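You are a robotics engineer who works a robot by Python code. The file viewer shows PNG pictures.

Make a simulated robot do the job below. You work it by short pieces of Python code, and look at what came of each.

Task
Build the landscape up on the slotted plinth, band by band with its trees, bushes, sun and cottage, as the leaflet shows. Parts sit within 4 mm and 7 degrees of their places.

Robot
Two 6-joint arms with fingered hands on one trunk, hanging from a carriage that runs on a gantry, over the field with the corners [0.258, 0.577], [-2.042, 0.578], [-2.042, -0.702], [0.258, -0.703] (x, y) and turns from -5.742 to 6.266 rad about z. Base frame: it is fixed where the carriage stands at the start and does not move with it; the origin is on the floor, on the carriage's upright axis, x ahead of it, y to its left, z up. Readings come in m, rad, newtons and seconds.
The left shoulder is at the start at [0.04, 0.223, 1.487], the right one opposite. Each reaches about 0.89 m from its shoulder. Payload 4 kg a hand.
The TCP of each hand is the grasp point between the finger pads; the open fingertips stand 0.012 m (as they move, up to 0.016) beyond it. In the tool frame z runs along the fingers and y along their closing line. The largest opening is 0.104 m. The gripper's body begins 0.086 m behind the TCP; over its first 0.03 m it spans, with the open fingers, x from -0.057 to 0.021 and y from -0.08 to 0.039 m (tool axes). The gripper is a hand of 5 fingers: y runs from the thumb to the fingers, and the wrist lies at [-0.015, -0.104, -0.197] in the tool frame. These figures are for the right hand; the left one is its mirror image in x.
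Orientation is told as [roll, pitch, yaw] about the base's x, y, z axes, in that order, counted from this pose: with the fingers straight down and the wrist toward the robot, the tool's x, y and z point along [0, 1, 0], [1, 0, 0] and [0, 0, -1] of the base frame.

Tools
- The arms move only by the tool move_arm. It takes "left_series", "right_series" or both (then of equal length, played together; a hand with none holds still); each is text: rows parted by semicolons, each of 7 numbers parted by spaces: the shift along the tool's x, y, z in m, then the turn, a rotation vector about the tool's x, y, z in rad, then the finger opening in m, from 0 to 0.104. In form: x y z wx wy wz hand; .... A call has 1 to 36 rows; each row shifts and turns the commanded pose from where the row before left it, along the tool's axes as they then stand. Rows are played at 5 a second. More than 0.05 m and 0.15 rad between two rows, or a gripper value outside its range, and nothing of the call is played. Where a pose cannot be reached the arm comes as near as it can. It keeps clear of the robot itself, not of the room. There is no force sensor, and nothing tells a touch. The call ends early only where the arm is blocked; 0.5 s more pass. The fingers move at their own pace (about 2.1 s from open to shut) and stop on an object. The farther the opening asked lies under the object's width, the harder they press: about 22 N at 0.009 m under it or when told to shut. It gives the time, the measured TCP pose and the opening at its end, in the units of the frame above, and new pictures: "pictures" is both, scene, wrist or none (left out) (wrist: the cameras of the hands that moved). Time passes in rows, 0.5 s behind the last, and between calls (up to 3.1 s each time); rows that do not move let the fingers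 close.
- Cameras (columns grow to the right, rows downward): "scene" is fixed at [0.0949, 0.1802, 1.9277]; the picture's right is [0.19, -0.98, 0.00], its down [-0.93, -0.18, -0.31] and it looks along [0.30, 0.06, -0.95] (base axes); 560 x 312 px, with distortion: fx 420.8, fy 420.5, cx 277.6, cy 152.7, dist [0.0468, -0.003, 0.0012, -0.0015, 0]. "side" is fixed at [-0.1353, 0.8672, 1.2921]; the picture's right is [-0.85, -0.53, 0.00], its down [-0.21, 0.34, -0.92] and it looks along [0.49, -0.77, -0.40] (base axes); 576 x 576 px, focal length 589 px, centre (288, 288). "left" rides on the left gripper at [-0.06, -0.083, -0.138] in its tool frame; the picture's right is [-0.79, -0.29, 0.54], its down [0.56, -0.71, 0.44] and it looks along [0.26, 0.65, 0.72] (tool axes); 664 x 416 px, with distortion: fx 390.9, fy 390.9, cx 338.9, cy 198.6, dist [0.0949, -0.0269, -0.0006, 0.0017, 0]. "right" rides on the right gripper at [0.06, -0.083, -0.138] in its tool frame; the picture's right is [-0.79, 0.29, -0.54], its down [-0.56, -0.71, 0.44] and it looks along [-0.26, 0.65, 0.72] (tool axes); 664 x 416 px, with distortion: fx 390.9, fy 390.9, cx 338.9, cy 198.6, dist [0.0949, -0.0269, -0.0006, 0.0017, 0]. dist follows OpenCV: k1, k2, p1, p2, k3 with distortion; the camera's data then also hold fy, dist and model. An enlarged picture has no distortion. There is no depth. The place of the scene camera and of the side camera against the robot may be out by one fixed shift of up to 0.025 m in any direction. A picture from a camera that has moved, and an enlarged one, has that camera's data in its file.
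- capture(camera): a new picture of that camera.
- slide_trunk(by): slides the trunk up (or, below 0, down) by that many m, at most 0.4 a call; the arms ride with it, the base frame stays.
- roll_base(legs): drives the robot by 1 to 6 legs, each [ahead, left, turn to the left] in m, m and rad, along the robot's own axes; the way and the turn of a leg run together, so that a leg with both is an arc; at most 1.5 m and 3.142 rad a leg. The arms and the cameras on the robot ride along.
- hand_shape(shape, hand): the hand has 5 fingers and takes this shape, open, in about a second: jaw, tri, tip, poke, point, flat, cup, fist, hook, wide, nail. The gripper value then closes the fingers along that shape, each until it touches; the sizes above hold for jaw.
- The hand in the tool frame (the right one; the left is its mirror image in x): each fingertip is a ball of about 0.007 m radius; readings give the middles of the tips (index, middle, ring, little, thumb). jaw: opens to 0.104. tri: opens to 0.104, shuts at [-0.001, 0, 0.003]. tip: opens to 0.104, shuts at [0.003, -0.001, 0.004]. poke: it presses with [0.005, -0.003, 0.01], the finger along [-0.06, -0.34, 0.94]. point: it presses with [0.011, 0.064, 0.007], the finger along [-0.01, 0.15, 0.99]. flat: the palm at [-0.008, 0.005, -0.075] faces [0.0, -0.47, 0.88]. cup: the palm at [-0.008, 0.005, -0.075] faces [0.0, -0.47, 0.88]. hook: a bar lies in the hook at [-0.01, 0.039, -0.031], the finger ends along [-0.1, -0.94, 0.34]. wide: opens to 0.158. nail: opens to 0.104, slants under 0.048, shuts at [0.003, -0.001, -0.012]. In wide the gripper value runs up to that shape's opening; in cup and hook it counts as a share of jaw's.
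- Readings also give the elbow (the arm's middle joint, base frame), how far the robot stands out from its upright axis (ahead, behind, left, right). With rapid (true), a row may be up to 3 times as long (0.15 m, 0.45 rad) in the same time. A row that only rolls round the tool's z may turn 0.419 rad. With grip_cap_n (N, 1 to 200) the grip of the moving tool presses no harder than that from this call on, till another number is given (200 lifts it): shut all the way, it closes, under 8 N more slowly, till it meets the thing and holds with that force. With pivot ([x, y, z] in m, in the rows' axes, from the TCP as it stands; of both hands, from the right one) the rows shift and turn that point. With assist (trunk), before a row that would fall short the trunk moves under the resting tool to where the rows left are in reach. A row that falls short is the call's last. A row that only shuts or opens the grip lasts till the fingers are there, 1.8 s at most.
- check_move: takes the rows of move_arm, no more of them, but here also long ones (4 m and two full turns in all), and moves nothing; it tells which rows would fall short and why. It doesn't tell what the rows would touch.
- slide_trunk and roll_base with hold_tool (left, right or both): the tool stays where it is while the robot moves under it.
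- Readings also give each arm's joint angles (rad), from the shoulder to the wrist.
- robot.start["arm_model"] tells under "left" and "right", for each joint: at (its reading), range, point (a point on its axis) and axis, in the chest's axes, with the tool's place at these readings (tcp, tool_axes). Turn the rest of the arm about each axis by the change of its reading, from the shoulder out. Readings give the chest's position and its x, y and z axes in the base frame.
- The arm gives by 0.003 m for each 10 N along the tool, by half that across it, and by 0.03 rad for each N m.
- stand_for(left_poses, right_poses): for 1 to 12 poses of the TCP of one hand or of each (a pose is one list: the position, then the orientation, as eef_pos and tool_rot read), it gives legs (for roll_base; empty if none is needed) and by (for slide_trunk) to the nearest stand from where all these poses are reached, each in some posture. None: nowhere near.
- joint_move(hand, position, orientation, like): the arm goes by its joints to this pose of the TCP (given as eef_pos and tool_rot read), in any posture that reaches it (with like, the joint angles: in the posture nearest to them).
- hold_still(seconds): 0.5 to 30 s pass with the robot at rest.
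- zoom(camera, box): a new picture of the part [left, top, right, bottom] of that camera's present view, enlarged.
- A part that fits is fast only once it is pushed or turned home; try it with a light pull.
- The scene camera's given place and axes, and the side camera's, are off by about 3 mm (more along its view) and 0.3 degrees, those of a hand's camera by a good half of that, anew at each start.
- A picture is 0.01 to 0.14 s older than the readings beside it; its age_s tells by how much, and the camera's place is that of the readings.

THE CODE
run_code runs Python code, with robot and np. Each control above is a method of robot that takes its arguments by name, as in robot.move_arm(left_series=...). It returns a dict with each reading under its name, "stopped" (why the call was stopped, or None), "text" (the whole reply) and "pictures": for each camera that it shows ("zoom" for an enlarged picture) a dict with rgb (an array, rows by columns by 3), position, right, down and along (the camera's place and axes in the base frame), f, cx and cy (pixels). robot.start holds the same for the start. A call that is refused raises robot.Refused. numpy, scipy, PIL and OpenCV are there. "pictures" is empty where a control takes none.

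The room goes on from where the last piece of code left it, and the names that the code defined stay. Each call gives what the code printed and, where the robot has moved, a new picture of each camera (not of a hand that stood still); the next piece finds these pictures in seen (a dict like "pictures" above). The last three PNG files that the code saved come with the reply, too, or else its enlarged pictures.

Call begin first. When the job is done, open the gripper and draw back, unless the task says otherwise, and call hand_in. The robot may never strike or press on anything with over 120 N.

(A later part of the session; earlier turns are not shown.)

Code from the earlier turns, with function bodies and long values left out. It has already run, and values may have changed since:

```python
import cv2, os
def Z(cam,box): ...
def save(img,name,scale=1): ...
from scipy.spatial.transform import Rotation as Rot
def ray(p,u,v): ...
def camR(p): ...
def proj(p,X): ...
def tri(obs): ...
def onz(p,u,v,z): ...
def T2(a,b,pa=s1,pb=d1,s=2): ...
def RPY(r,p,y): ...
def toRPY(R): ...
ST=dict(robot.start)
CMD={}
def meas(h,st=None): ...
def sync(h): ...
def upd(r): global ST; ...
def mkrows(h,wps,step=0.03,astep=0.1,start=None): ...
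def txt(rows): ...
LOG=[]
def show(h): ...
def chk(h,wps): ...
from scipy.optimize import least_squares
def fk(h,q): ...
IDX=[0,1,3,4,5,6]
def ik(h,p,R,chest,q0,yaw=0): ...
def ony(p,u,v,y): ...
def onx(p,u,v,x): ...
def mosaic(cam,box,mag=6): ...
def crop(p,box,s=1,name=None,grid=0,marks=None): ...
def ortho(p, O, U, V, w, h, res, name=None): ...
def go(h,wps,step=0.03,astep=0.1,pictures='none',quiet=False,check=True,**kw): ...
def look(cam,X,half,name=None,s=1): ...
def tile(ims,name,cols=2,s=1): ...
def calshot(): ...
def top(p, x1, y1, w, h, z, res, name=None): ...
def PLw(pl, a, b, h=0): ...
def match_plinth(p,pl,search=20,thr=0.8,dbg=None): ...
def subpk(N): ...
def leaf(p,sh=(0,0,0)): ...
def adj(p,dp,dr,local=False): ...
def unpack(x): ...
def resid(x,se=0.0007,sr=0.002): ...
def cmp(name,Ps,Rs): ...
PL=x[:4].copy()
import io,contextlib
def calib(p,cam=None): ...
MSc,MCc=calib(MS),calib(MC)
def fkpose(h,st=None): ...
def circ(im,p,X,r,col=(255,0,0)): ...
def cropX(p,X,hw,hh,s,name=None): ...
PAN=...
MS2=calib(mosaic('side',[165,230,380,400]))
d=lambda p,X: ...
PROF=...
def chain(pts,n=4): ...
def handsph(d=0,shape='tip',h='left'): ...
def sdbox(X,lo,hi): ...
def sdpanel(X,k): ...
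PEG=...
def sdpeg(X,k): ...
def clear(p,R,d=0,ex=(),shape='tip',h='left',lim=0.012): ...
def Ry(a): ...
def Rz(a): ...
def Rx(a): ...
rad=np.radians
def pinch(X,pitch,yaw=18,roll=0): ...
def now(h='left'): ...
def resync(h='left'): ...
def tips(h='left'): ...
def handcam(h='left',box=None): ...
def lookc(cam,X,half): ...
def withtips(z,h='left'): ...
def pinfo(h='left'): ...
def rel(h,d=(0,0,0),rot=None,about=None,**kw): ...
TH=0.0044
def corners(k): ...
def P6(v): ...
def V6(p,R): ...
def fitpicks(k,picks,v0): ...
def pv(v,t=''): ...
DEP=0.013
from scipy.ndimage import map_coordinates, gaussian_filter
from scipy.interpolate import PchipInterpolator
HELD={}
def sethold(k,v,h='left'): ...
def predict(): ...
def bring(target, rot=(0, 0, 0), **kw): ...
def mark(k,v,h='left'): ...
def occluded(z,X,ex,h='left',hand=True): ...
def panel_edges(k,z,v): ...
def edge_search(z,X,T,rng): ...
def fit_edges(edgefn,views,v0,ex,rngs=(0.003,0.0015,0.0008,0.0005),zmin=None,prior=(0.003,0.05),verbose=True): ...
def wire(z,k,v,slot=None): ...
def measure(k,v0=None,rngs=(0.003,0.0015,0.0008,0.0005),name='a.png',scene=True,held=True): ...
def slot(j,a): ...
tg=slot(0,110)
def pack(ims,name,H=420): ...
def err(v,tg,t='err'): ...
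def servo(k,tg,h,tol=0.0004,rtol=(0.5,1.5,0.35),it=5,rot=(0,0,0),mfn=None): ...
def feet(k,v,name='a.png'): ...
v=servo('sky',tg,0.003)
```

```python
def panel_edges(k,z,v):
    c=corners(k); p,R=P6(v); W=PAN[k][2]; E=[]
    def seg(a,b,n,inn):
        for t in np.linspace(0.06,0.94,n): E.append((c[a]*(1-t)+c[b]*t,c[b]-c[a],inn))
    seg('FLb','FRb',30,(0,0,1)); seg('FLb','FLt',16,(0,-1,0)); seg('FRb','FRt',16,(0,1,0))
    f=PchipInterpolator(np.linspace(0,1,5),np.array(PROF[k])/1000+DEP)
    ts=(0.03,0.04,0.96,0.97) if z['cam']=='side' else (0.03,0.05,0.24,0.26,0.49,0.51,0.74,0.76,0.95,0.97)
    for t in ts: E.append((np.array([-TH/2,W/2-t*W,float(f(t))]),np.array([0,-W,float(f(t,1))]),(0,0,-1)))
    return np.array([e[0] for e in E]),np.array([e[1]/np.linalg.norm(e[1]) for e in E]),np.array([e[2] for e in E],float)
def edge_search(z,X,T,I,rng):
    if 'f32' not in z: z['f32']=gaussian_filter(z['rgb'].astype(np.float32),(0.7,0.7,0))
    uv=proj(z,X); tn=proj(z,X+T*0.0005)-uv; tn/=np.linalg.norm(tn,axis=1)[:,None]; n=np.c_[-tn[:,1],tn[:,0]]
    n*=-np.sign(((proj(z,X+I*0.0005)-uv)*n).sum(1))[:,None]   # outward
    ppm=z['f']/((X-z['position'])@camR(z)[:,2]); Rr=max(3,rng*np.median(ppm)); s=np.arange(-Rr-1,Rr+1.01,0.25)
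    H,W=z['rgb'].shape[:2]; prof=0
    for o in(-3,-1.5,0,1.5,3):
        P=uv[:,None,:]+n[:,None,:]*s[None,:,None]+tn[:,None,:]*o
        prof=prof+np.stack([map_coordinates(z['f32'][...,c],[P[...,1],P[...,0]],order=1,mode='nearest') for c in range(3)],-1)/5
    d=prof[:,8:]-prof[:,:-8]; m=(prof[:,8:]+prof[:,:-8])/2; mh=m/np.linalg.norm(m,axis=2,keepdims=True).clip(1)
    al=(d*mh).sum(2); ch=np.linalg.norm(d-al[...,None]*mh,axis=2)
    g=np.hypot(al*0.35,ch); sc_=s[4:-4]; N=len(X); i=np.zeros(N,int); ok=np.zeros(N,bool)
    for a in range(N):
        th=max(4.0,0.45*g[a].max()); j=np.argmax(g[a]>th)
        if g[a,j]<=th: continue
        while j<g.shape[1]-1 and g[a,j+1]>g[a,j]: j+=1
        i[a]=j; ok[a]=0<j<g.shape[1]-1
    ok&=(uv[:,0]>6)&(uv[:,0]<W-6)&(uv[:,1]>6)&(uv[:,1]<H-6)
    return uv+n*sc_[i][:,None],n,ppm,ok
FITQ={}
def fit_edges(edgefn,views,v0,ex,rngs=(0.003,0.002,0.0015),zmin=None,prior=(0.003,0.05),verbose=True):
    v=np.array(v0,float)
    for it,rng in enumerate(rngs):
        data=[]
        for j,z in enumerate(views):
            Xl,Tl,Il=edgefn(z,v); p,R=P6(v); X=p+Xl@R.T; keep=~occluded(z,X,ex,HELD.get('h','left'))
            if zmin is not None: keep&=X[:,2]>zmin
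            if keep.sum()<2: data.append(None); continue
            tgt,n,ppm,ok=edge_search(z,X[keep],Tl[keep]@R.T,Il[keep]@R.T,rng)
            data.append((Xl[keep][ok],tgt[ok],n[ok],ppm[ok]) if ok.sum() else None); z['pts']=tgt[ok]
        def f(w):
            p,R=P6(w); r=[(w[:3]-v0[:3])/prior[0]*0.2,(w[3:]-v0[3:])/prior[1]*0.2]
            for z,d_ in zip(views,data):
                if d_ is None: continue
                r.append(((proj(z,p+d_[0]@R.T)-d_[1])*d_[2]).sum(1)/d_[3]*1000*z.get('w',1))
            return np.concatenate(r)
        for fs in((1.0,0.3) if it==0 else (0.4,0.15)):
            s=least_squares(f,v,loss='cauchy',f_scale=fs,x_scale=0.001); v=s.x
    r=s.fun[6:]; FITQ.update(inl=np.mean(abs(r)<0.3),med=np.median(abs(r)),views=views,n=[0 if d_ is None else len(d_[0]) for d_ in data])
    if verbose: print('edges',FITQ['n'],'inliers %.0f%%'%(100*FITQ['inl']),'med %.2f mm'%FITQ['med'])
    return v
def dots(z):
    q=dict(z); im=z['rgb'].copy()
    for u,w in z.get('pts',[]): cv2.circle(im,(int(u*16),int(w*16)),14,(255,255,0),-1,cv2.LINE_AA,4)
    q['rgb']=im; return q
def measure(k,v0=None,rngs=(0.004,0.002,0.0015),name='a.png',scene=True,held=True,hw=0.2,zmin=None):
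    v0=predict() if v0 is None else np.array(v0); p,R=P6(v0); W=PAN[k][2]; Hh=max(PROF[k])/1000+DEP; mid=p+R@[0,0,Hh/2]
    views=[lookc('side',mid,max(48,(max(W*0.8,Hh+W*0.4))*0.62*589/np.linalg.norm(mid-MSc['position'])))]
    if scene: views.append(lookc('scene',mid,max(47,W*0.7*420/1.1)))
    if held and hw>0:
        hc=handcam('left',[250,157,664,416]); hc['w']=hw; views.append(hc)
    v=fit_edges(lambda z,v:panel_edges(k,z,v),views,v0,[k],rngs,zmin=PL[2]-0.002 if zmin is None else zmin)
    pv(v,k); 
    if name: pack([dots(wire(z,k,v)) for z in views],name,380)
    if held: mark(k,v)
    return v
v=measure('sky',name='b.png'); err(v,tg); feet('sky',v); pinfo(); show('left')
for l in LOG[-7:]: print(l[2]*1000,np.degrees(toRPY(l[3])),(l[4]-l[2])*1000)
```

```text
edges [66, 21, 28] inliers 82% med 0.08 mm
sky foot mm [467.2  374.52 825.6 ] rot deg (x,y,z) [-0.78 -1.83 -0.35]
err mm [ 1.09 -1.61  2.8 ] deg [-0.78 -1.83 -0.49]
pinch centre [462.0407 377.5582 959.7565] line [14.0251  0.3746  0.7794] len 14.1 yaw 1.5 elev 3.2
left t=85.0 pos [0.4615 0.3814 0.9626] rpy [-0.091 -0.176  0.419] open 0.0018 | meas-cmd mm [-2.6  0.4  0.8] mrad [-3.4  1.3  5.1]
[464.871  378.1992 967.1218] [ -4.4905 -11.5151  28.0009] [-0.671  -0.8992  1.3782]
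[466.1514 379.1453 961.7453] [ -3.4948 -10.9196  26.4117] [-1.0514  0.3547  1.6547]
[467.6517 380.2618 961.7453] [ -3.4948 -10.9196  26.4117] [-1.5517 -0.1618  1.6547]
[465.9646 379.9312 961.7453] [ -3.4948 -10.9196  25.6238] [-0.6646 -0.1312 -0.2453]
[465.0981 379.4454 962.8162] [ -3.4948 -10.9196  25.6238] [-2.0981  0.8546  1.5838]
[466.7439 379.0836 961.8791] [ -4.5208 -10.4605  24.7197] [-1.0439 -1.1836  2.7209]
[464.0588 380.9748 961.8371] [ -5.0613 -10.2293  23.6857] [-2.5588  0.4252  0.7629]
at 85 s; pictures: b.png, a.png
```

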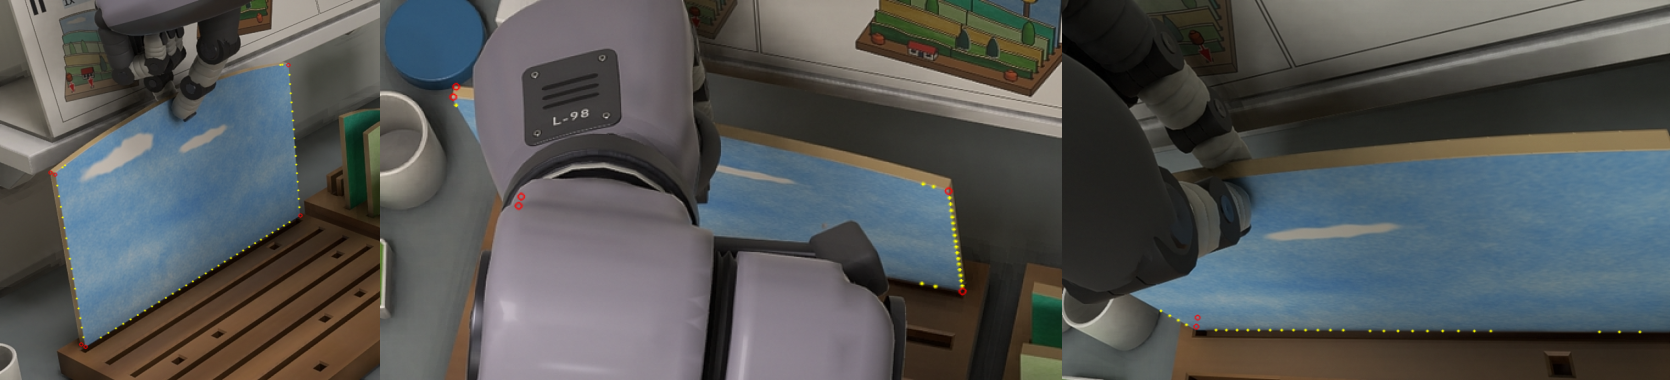

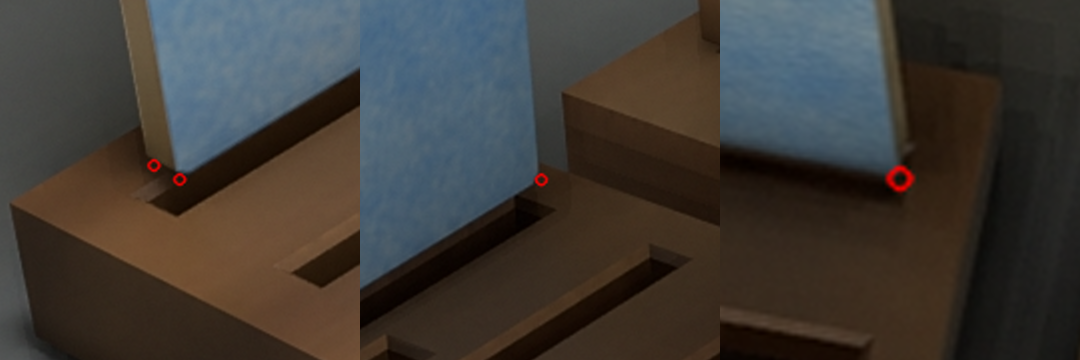

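```python
go('left',rel('left',(0,0,0.003),n=2)); v=measure('sky',name=None); pinfo()
for i in range(2):
    upd(robot.hold_still(seconds=4)); v=measure('sky',name=None); pinfo()
feet('sky',v)
```

```text
left t=85.5 pos [0.4615 0.3796 0.9667] rpy [-0.091 -0.178  0.419] open 0.0018 | meas-cmd mm [-2.6 -1.4  1.9] mrad [-2.6 -0.6  5.1]
edges [66, 22, 39] inliers 94% med 0.05 mm
sky foot mm [466.72 373.75 827.76] rot deg (x,y,z) [-1.05 -1.78 -0.38]
pinch centre [462.2245 376.6005 963.4806] line [14.0237  0.3747  0.8031] len 14.1 yaw 1.5 elev 3.3
edges [66, 22, 39] inliers 94% med 0.10 mm
sky foot mm [466.52 373.7  828.46] rot deg (x,y,z) [-1.1  -1.68 -0.36]
pinch centre [462.1587 376.5159 963.3728] line [14.0242  0.375   0.7943] len 14.1 yaw 1.5 elev 3.2
edges [66, 22, 39] inliers 95% med 0.09 mm
sky foot mm [466.53 373.8  828.44] rot deg (x,y,z) [-1.06 -1.73 -0.34]
pinch centre [462.1587 376.5159 963.3728] line [14.0242  0.375   0.7943] len 14.1 yaw 1.5 elev 3.2
at 94 s; pictures: scene, side, a.png
```

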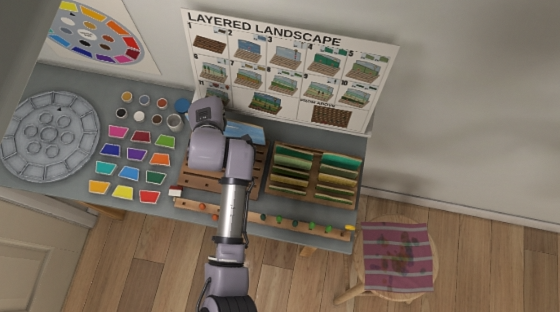

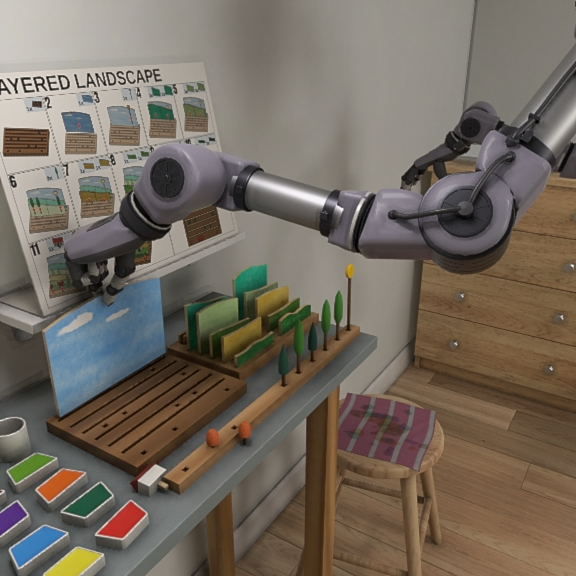

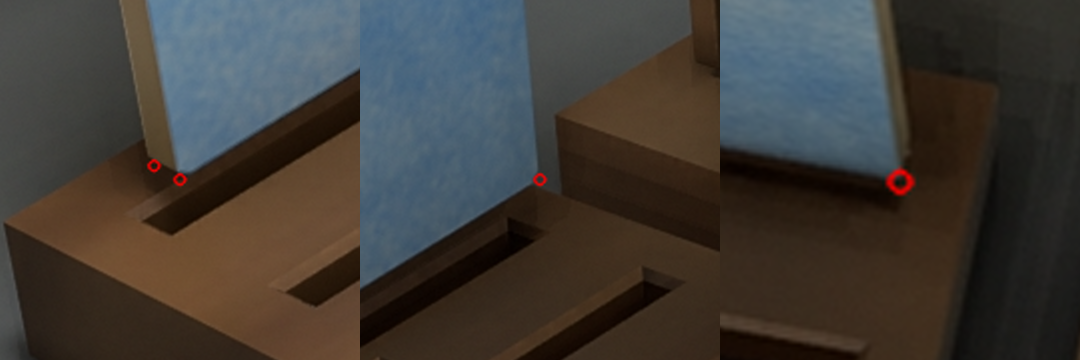

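```python
def inhand():
    print('   in hand',np.round(HELD['t']*1000,1),np.round(np.degrees(Rot.from_matrix(HELD['R']).as_euler('xyz')),2))
inhand()
go('left',[bring(tg+[0,0,0.0055],(0,rad(-0.7),PL[3]),n=5)]); v=measure('sky',name=None); err(v,tg); inhand(); pinfo()
go('left',[bring(tg+[0,0,0.0035],v[3:],n=5)]); v=measure('sky',name=None); err(v,tg); inhand(); pinfo()
feet('sky',v)
```

```text
in hand [  5.3 -23.3 136.3] [179.63  -9.73 113.82]
left t=94.8 pos [0.4633 0.3817 0.9672] rpy [-0.064 -0.164  0.421] open 0.0018 | meas-cmd mm [-2.7  0.9  2.4] mrad [-2.6  5.1  3. ]
edges [66, 23, 35] inliers 84% med 0.11 mm
sky foot mm [465.02 375.98 829.87] rot deg (x,y,z) [-0.41 -0.39  0.32]
err mm [-1.08 -0.15  7.07] deg [-0.41 -0.39  0.18]
   in hand [  3.3 -24.  135.2] [179.18  -9.69 113.58]
pinch centre [463.9425 378.167  963.8082] line [14.0361  0.4694  0.4668] len 14.1 yaw 1.9 elev 1.9
left t=96.1 pos [0.468  0.3818 0.9623] rpy [-0.066 -0.164  0.421] open 0.0018 | meas-cmd mm [0.9 0.9 1. ] mrad [-4.4  4.3  2.7]
edges [66, 24, 39] inliers 91% med 0.11 mm
sky foot mm [468.44 376.87 825.35] rot deg (x,y,z) [-0.15 -0.79  0.1 ]
err mm [2.33 0.73 2.55] deg [-0.15 -0.79 -0.04]
   in hand [  4.5 -23.2 135.2] [179.54  -9.3  113.83]
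pinch centre [467.0859 377.8947 959.1744] line [14.0357  0.4777  0.4689] len 14.1 yaw 1.9 elev 1.9
at 96 s; pictures: scene, left, side, a.png
```

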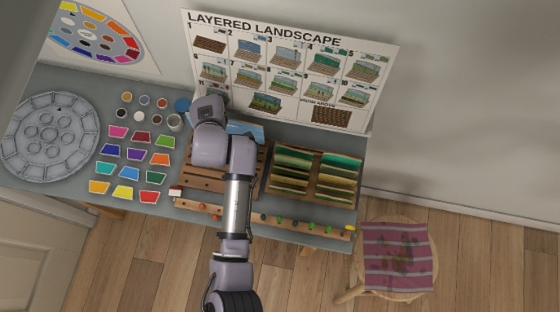

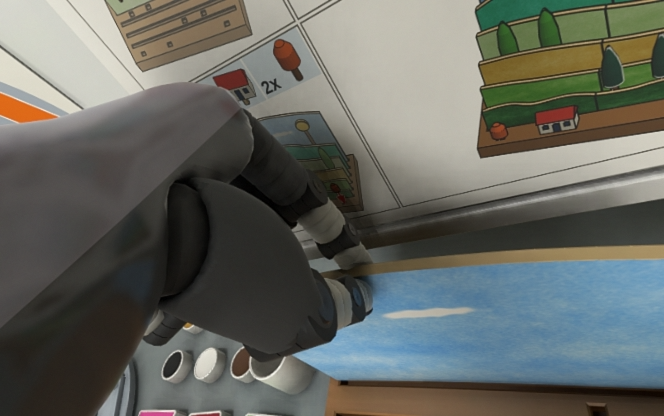

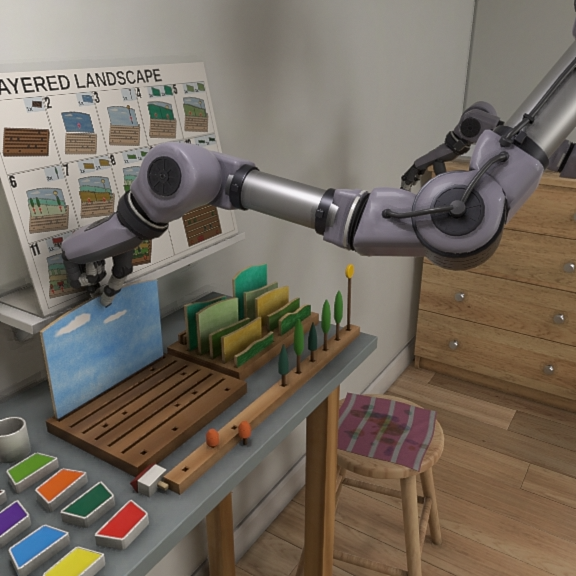

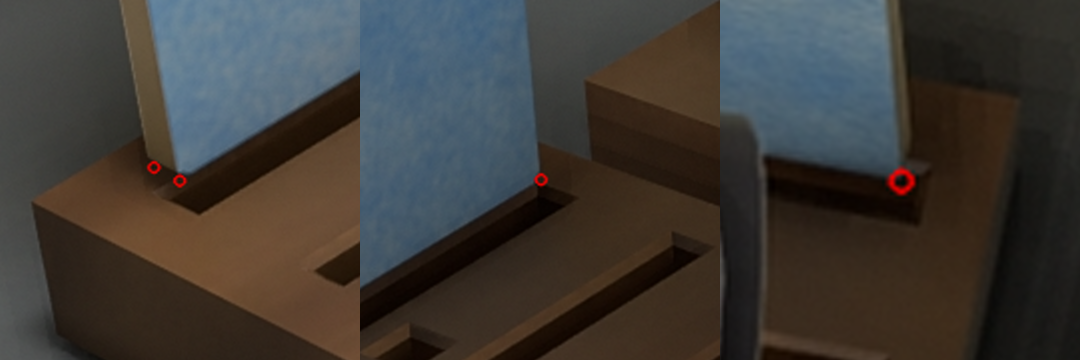

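```python
EXP=[]
def qcmd(h='left'):
    Rc=np.array(ST['chest axes']).T
    return ik(h,CMD[h]['p'],CMD[h]['R'],ST['chest position'],ST[h+'_joint angles'],yaw=np.arctan2(Rc[1,0],Rc[0,0]))[0]
def trial(d,n=2):
    v0=HELD['v'].copy(); q0=qcmd()
    go('left',rel('left',np.array(d)/1000,n=n),quiet=True,check=False)
    with contextlib.redirect_stdout(io.StringIO()): v=measure('sky',name=None,hw=0)
    q=np.array(ST['left_joint angles']); qc=qcmd(); p,R=P6(v); topc=p+R@[0,0,0.135]
    EXP.append((d,CMD['left']['p'].copy(),v,q,qc))
    print(d,'foot',np.round((v-v0)[:3]*1000,1),'top-cmd',np.round((topc-CMD['left']['p'])*1000,1),'dq_cmd',np.round((qc-q0)[IDX]*1000),'q-qc',np.round((q-qc)[IDX]*1000),ST['chest position'])
for d in[(0,0,8),(2,0,0),(1,0,0),(-1,0,0),(-2,0,0),(-2,0,0),(1,0,0),(1,0,0),(0,2,0),(0,1,0),(0,-1,0),(0,-2,0),(0,0,3),(0,0,-1),(0,0,-2),(0,0,-2)]: trial(d)
save(np.zeros((8,8,3)),'a.png')
```

```text
(0, 0, 8) foot [-0.5 -0.7  6.7] top-cmd [-0.9 -3.7 -2.2] dq_cmd [  1.   9.  20.   5. -20.   6.] q-qc [  3.   2.   1.   1. -11.   4.] [-0.1322, -0.1761, 1.361]
(2, 0, 0) foot [1.6 0.6 0.6] top-cmd [-1.  -3.2 -1.6] dq_cmd [ 8. -4. -9. -2.  1. -5.] q-qc [  5.   2.   0.   3. -12.   3.] [-0.1321, -0.1761, 1.361]
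(1, 0, 0) foot [ 0.7  0.5 -0.1] top-cmd [-1.7 -3.2 -1.6] dq_cmd [ 5. -2. -5. -1.  1. -3.] q-qc [  4.   3.   1.   2. -10.   5.] [-0.1322, -0.1762, 1.361]
(-1, 0, 0) foot [ 0.8 -0.4  0.2] top-cmd [-0.2 -3.4 -1.5] dq_cmd [-4.  2.  5.  1. -1.  2.] q-qc [  8.   1.  -1.   1. -12.   2.] [-0.1322, -0.1762, 1.361]
(-2, 0, 0) foot [-1.4 -1.4 -0.3] top-cmd [ 0.4 -4.1 -1.8] dq_cmd [-8.  4.  9.  2. -1.  5.] q-qc [  5.  -0.  -1.  -1. -11.   4.] [-0.1323, -0.1762, 1.361]
(-2, 0, 0) foot [-3.3 -0.5  0.6] top-cmd [-0.7 -4.7 -1.2] dq_cmd [-9.  4. 10.  2. -1.  6.] q-qc [  4.   2.   3.   3. -11.   5.] [-0.1322, -0.1762, 1.361]
(1, 0, 0) foot [ 1.1  0.8 -0.6] top-cmd [-0.9 -3.6 -1.8] dq_cmd [ 4. -2. -5. -1.  0. -3.] q-qc [  3.   3.   3.   4. -12.   4.] [-0.1322, -0.1762, 1.361]
(1, 0, 0) foot [0.2 0.4 0.2] top-cmd [-1.3 -3.4 -1.6] dq_cmd [ 4. -2. -4. -1.  0. -2.] q-qc [  4.   3.   1.   3. -12.   4.] [-0.1321, -0.1762, 1.361]
(0, 2, 0) foot [0.8 1.6 0. ] top-cmd [-0.7 -4.2 -1.5] dq_cmd [ 3.  3. -6.  5.  3. -4.] q-qc [  1.   2.   4.   1. -12.   6.] [-0.1323, -0.1762, 1.361]
(0, 1, 0) foot [-0.3  1.   0.3] top-cmd [-1.3 -4.3 -1.3] dq_cmd [ 1.  2. -2.  3.  1. -2.] q-qc [  1.   2.   4.   3. -11.   5.] [-0.1322, -0.1762, 1.361]
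(0, -1, 0) foot [-0.1 -0.1 -0.6] top-cmd [-1.3 -3.  -1.8] dq_cmd [-1. -2.  3. -2. -1.  2.] q-qc [  1.   4.   2.   5. -10.   4.] [-0.1322, -0.1762, 1.361]
(0, -2, 0) foot [ 0.   0.3 -0.4] top-cmd [-1.2 -2.1 -2.3] dq_cmd [-2. -3.  5. -5. -3.  4.] q-qc [ 3.  4. -1.  3. -9.  4.] [-0.1322, -0.1762, 1.361]
(0, 0, 3) foot [-0.3 -1.6  3.6] top-cmd [-1.4 -3.1 -1.6] dq_cmd [ 1.  3.  7.  2. -8.  2.] q-qc [  3.   3.   1.   4. -12.   5.] [-0.1322, -0.1762, 1.361]
(0, 0, -1) foot [ 0.2  0.4 -0.7] top-cmd [-1.3 -3.1 -1.4] dq_cmd [-0. -1. -2. -1.  3. -1.] q-qc [  2.   2.   3.   4. -11.   4.] [-0.1322, -0.1762, 1.361]
(0, 0, -2) foot [ 0.5 -0.3 -1.9] top-cmd [-0.5 -3.1 -1.3] dq_cmd [-1. -2. -4. -2.  5. -1.] q-qc [  5.   2.  -2.   3. -11.   2.] [-0.1322, -0.1761, 1.361]
(0, 0, -2) foot [ 0.1  0.3 -1. ] top-cmd [-0.6 -3.  -0.3] dq_cmd [-0. -2. -5. -1.  5. -2.] q-qc [  6.   2.   1.   2. -12.   3.] [-0.1322, -0.1762, 1.361]
at 106 s; pictures: scene, left, side, a.png
```

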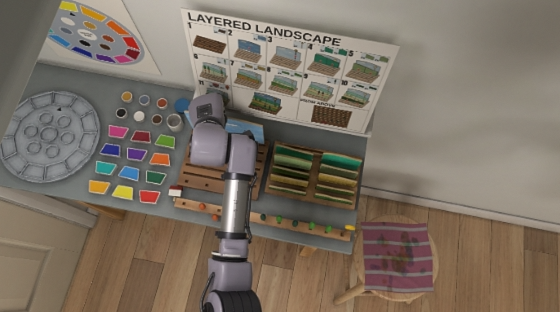

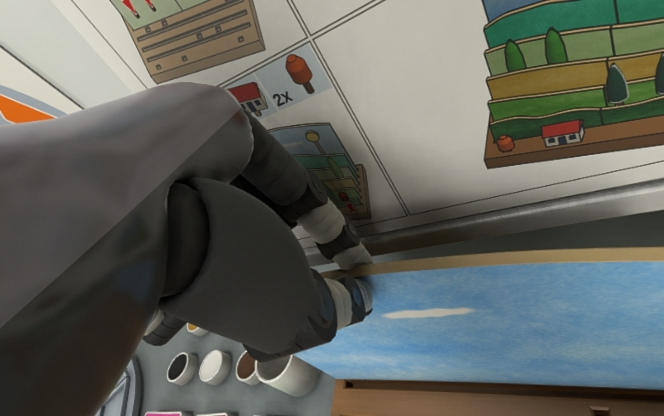

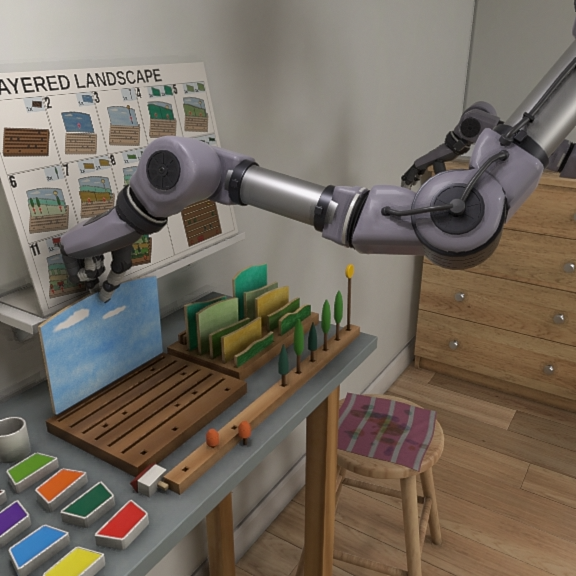

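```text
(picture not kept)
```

```python
def quiet(fn,*a,**k):
    with contextlib.redirect_stdout(io.StringIO()): return fn(*a,**k)
def servo(k,tg,h,tol=(0.0006,0.0008),rtol=(0.6,1.5,0.4),it=6,rot=(0,0,0),mfn=None,gain=0.75,ztol=0.001):
    mfn=mfn or (lambda: measure(k,name=None,rngs=(0.003,0.002,0.0015)))
    v=HELD['v']; want=np.array(rot)+[0,0,PL[3]]
    for i in range(it):
        e=v[:3]-tg-[0,0,h]; er=v[3:]-want
        bad=np.degrees(abs(er))>rtol
        if abs(e[0])<tol[0] and abs(e[1])<tol[1] and abs(e[2])<ztol and not bad.any(): return v
        g=np.where(abs(e)>0.004,1,gain)*np.where(abs(e)<0.0003,0,1)
        go(HELD['h'],[bring(v[:3]-g*e,np.where(bad,v[3:]-0.85*er,v[3:]),n=2,step=0.005)],quiet=True,check=False)
        v=quiet(mfn)
        print('  servo mm',np.round((v[:3]-tg)*1000,2),'deg',np.round(np.degrees(v[3:]-[0,0,PL[3]]),2),'inl %.2f'%FITQ['inl'])
        if FITQ['inl']<0.55: print('poor fit'); return v
    print('not converged'); return v
v=servo('sky',tg,0.0045,rtol=(0.4,1.5,0.3)); v=servo('sky',tg,0.002,rtol=(0.5,1.5,0.35)); feet('sky',v)
```

```text
servo mm [0.19 0.11 5.02] deg [-0.15 -0.41 -0.26] inl 0.86
  servo mm [ 0.53 -0.38  2.38] deg [-0.02 -0.62 -0.34] inl 0.90
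at 108 s; pictures: scene, left, side, a.png
```

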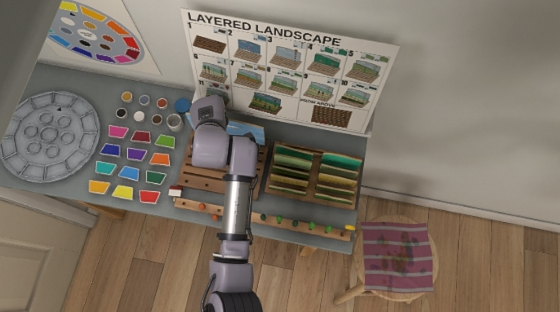

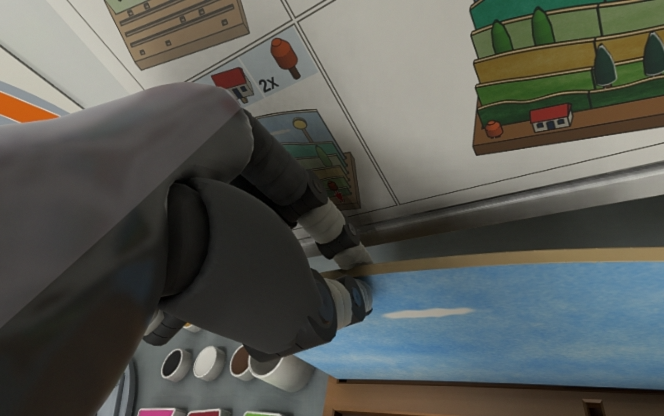

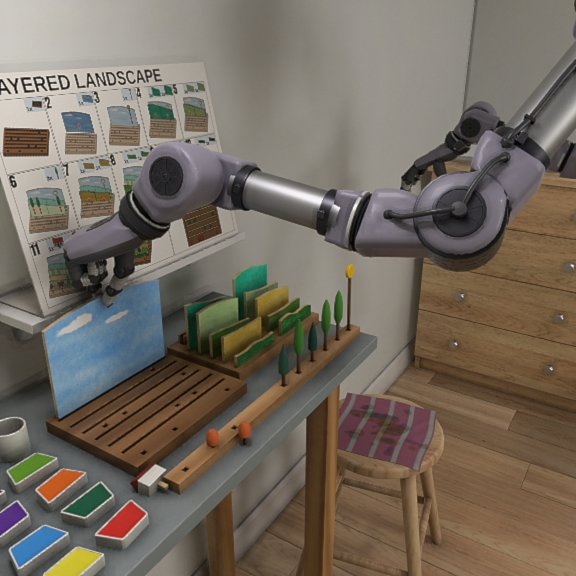

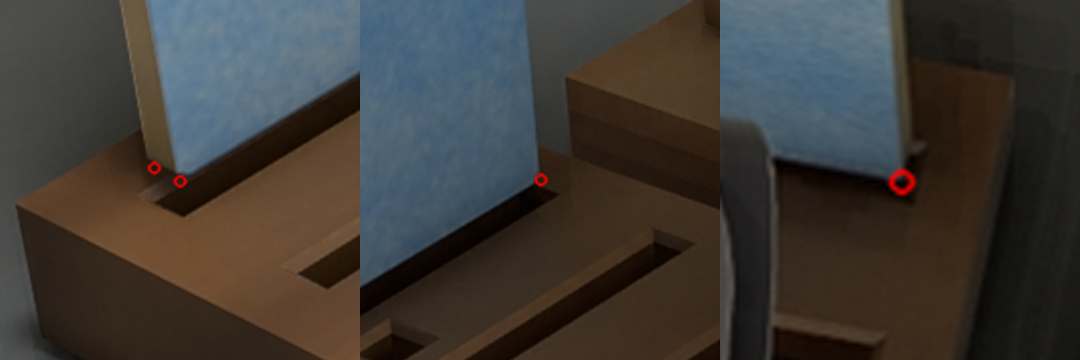

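```python
go('left',rel('left',(-0.0004,0.0002,-0.006),step=0.002)); v=measure('sky',name=None,zmin=PL[2]+0.001); err(v,tg); inhand(); feet('sky',v)
```

```text
left t=109.1 pos [0.4643 0.3804 0.9563] rpy [-0.064 -0.164  0.421] open 0.0016 | meas-cmd mm [-0.5  0.6  2. ] mrad [-2.6  5.1 -3.1]
edges [36, 22, 5] inliers 84% med 0.05 mm
sky foot mm [466.42 374.05 819.84] rot deg (x,y,z) [-1.42 -0.75  0.12]
err mm [ 0.31 -2.09 -2.96] deg [-1.42 -0.75 -0.02]
   in hand [  1.4 -23.4 134.8] [178.08  -9.32 113.81]
at 109 s; pictures: scene, left, side, a.png
```

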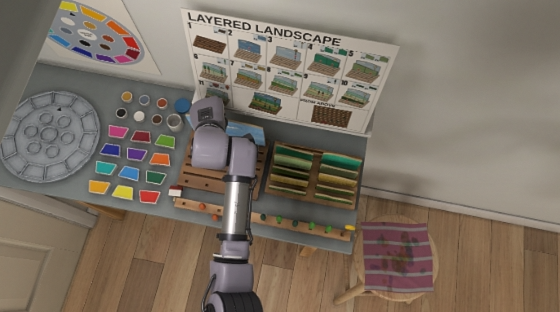

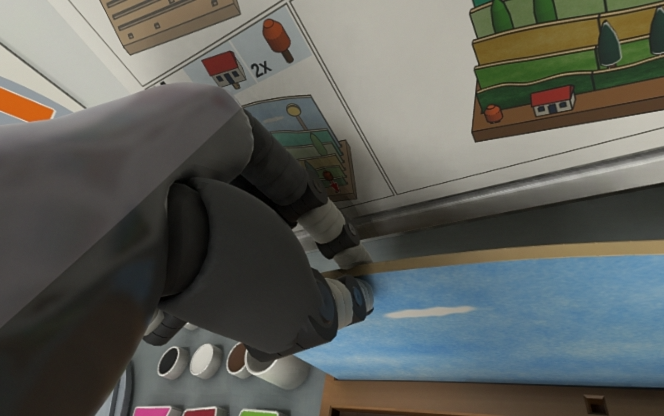

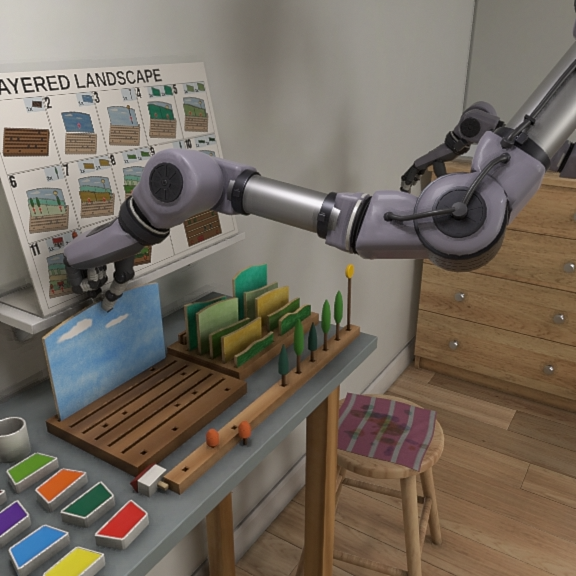

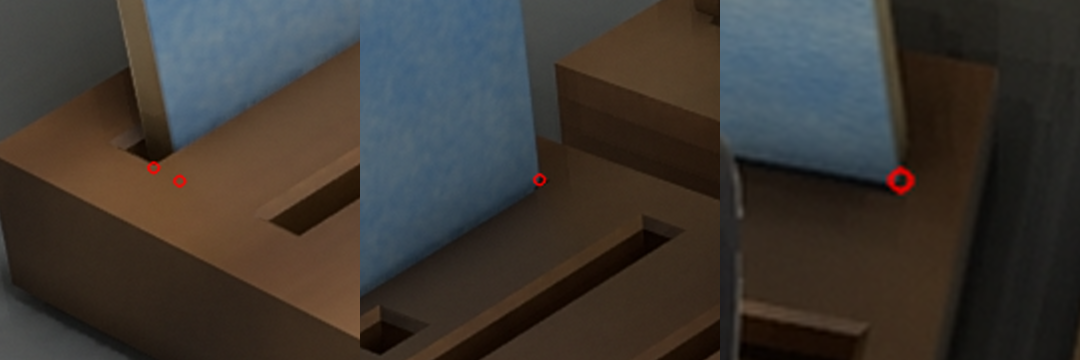

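```python
go('left',[bring([v[0]-0.0002,tg[1]+0.0005,v[2]+0.0005],v[3:],n=3)]); v=measure('sky',name=None,zmin=PL[2]+0.001); err(v,tg); inhand()
go('left',[bring([v[0],tg[1]+0.0003,v[2]-0.001],(0,v[4],PL[3]),n=3)]); v=measure('sky',name=None,zmin=PL[2]+0.001); err(v,tg); inhand(); feet('sky',v)
```

```text
left t=109.7 pos [0.4649 0.382  0.9558] rpy [-0.066 -0.162  0.421] open 0.0016 | meas-cmd mm [ 0.3 -0.4  1. ] mrad [-5.2  6.1 -3.4]
edges [36, 22, 9] inliers 91% med 0.03 mm
sky foot mm [466.38 374.13 819.83] rot deg (x,y,z) [-1.43 -0.93  0.13]
err mm [ 0.27 -2.   -2.97] deg [-1.43 -0.93 -0.01]
   in hand [  0.8 -23.7 134.5] [178.27  -9.08 113.81]
left t=110.8 pos [0.4635 0.3793 0.9568] rpy [-0.041 -0.174  0.423] open 0.0016 | meas-cmd mm [-1.1 -2.   2.9] mrad [-2.8  5.2  2.3]
edges [36, 24, 9] inliers 91% med 0.08 mm
sky foot mm [466.33 376.14 819.  ] rot deg (x,y,z) [-0.12 -1.65  0.09]
err mm [ 0.23  0.01 -3.8 ] deg [-0.12 -1.65 -0.05]
   in hand [  0.8 -22.7 135.7] [177.98  -8.36 114.08]
at 111 s; pictures: scene, side, a.png
```

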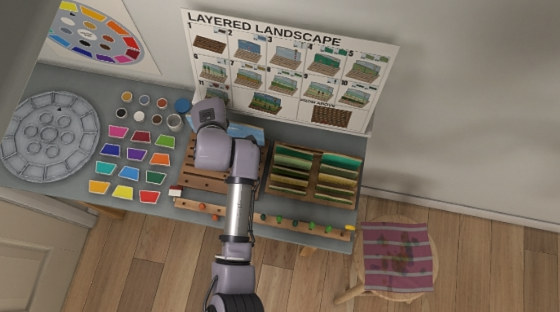

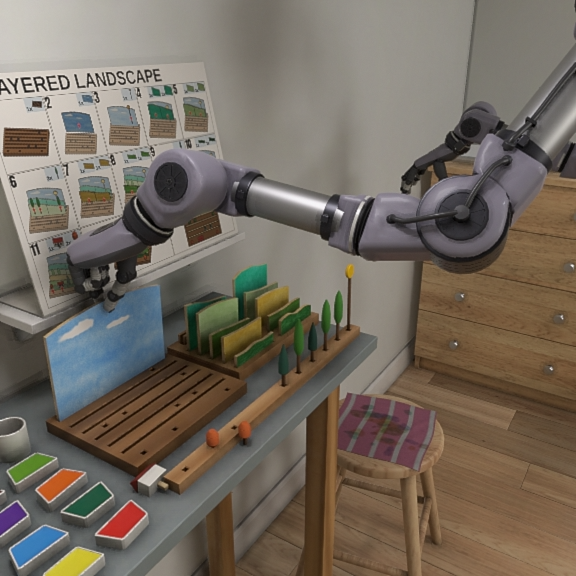

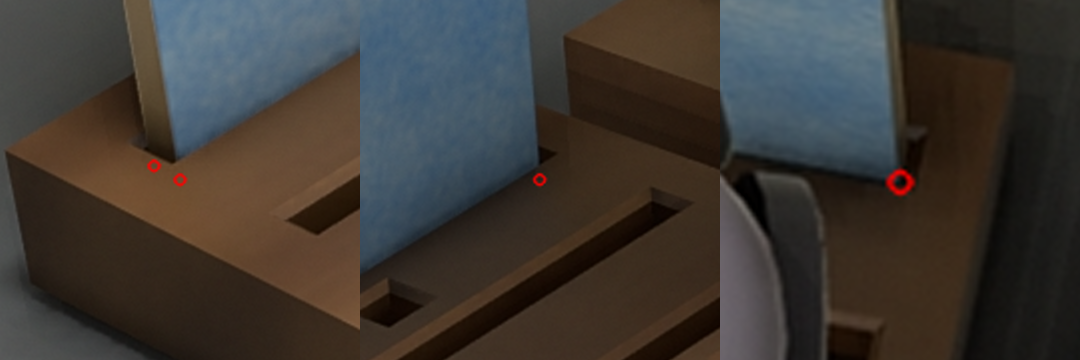

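```python
go('left',[rel('left',(0.0035,0,-0.002),n=2),rel('left',(0.0037,0,-0.0098),step=0.002)]); v=measure('sky',name=None,zmin=PL[2]+0.001); err(v,tg); inhand(); feet('sky',v); print(clear(*now(),3,ex=['sky']))
```

```text
left t=112.1 pos [0.4683 0.3812 0.9488] rpy [-0.044 -0.175  0.423] open 0.0016 | meas-cmd mm [-0.  -0.1  4.7] mrad [-5.1  3.1  1.8]
edges [34, 23, 9] inliers 97% med 0.10 mm
sky foot mm [466.23 376.61 811.77] rot deg (x,y,z) [-0.19  0.46 -0.02]
err mm [  0.12   0.47 -11.04] deg [-0.19  0.46 -0.16]
   in hand [  2.8 -27.  133.7] [178.01 -10.59 114.19]
{'ledge': (np.float64(4.4), 'index'), 'leaflet': (np.float64(3.4), 'index')}
at 112 s; pictures: scene, left, side, a.png
```

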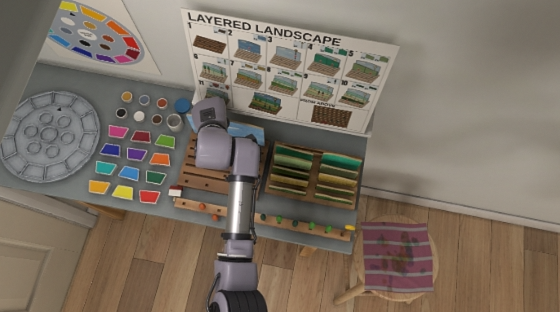

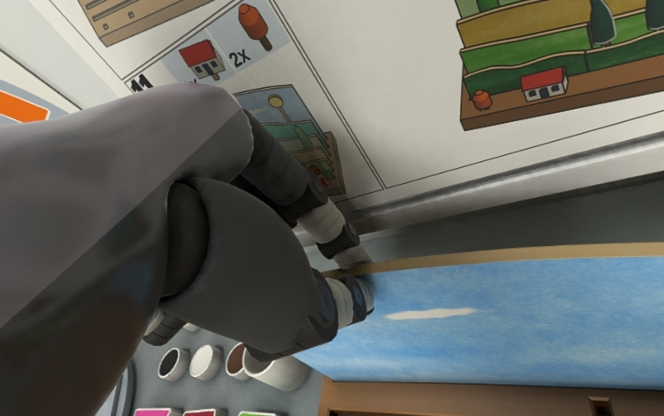

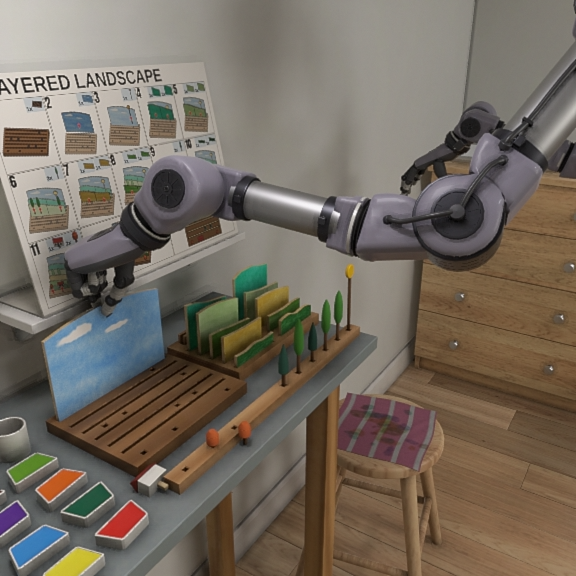

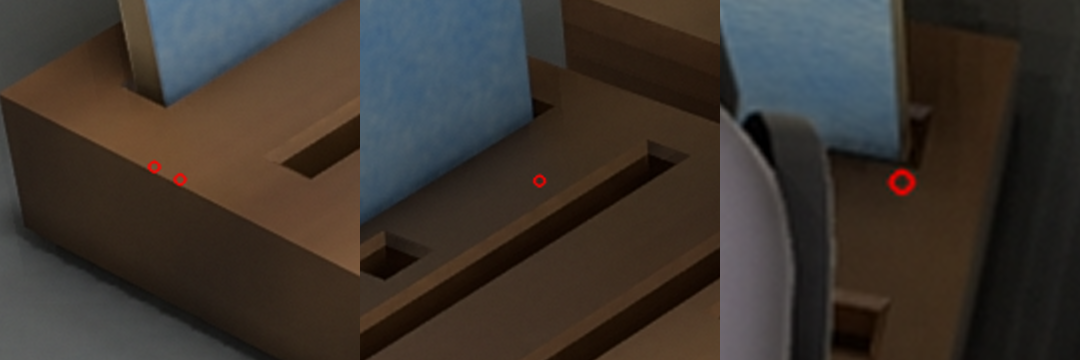

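```python
go('left',[rel('left',(0,0,0.001),n=1),dict(o=0.012,n=3)]); pinfo()
go('left',[rel('left',(-0.001,0,0.022),step=0.005),rel('left',(-0.05,0,0.05),step=0.015)])
v=measure('sky',v0=v,held=False,zmin=PL[2]+0.001); err(v,tg)
```

```text
left t=114.2 pos [0.4664 0.3821 0.9462] rpy [-0.043 -0.171  0.425] open 0.013 | meas-cmd mm [-1.9  0.8  1.1] mrad [-5.8  7.1  4. ]
pinch centre [467.7685 378.6118 942.3865] line [26.2261  4.5809  4.058 ] len 26.9 yaw 9.9 elev 8.7
left t=116.5 pos [0.4202 0.3827 0.9964] rpy [-0.043 -0.171  0.425] open 0.0132 | meas-cmd mm [1.9 1.4 1.3] mrad [-5.8  7.1  4. ]
edges [34, 21] inliers 100% med 0.03 mm
sky foot mm [466.47 376.4  811.57] rot deg (x,y,z) [-0.12  0.96 -0.1 ]
err mm [  0.36   0.26 -11.23] deg [-0.12  0.96 -0.24]
at 116 s; pictures: scene, left, side, a.png
```

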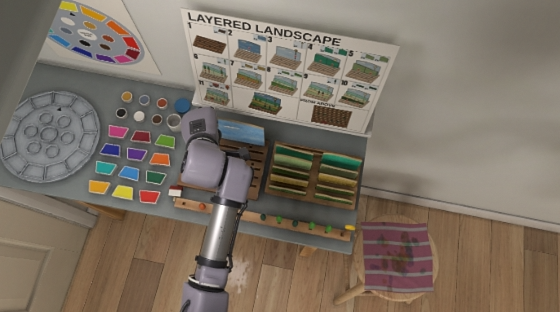

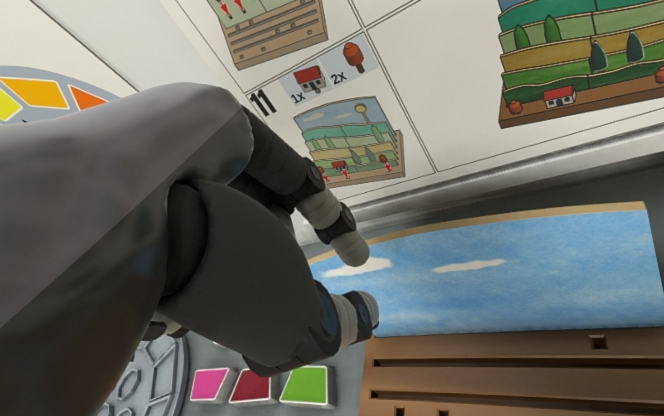

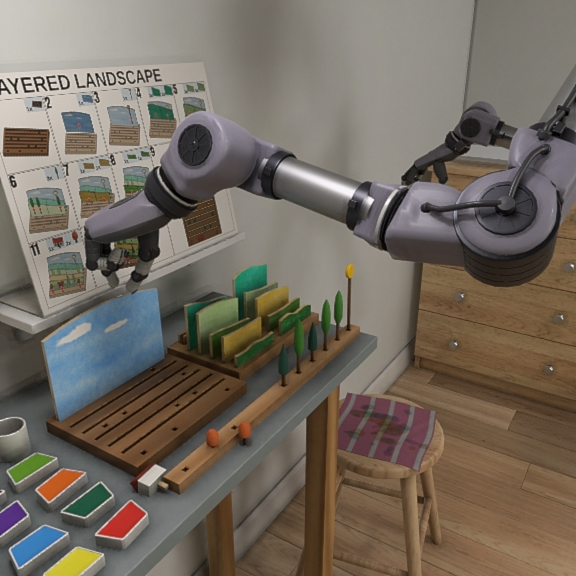

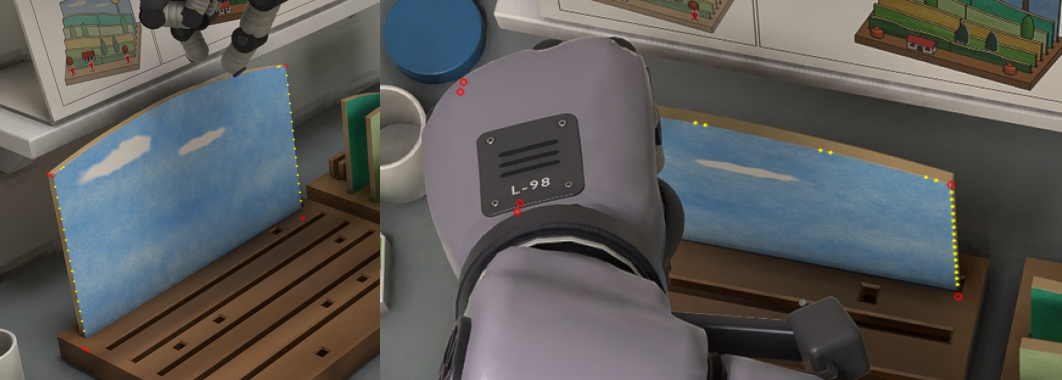

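```python
ZOFF={'sky':0.0017}; PAN['sky']=(0.4675,0.3764,0.1993); DONE={'sky':v.copy()}
def sdpanel(X,k):
    x_,y_,w=PAN[k]; t=np.clip((y_+w/2-X[:,1])/w,0,1); top_=PL[2]+ZOFF.get(k,0)+np.interp(t,np.linspace(0,1,5),PROF[k])/1000
    q=np.c_[abs(X[:,0]-x_)-0.0022,abs(X[:,1]-y_)-w/2,X[:,2]-top_]
    return np.linalg.norm(np.maximum(q,0),axis=1)+np.minimum(q.max(1),0)
ba=cropX(MSc,[0.262,0.42,0.82],330,240,2); bb=cropX(MCc,[0.262,0.42,0.82],200,130,3)
def facing(z,X,z1,H,W=0.036,res=0.00015):
    d=np.array(X[:2])-z['position'][:2]; d/=np.linalg.norm(d); U=np.array([d[1],-d[0],0])
    im=ortho(z,np.array([X[0],X[1],z1])-U*W/2,U,[0,0,-1],W,H,res)
    for h in np.arange(np.ceil((z1-H)*100),z1*100+0.01):
        j=int(round((z1-h/100)/res)); cv2.line(im,(0,j),(30,j),(255,255,255),1); cv2.putText(im,'%d'%(h*10),(0,j-2),0,0.4,(255,255,255),1)
    return im
zb2=lookc('side',[0.25,0.385,0.82],48); zc2=lookc('scene',[0.26,0.42,0.82],47)
ims=[facing(MS2,PEG[k],0.95,0.15) for k in('sun','popA','firA')]+[facing(zb2,X,0.95,0.15) for X in((0.264,0.403),(0.24,0.37))]
tile(ims,'a.png',5); pack([zb2,zc2],'b.png',576)
```

```text
at 116 s; pictures: a.png, b.png
```

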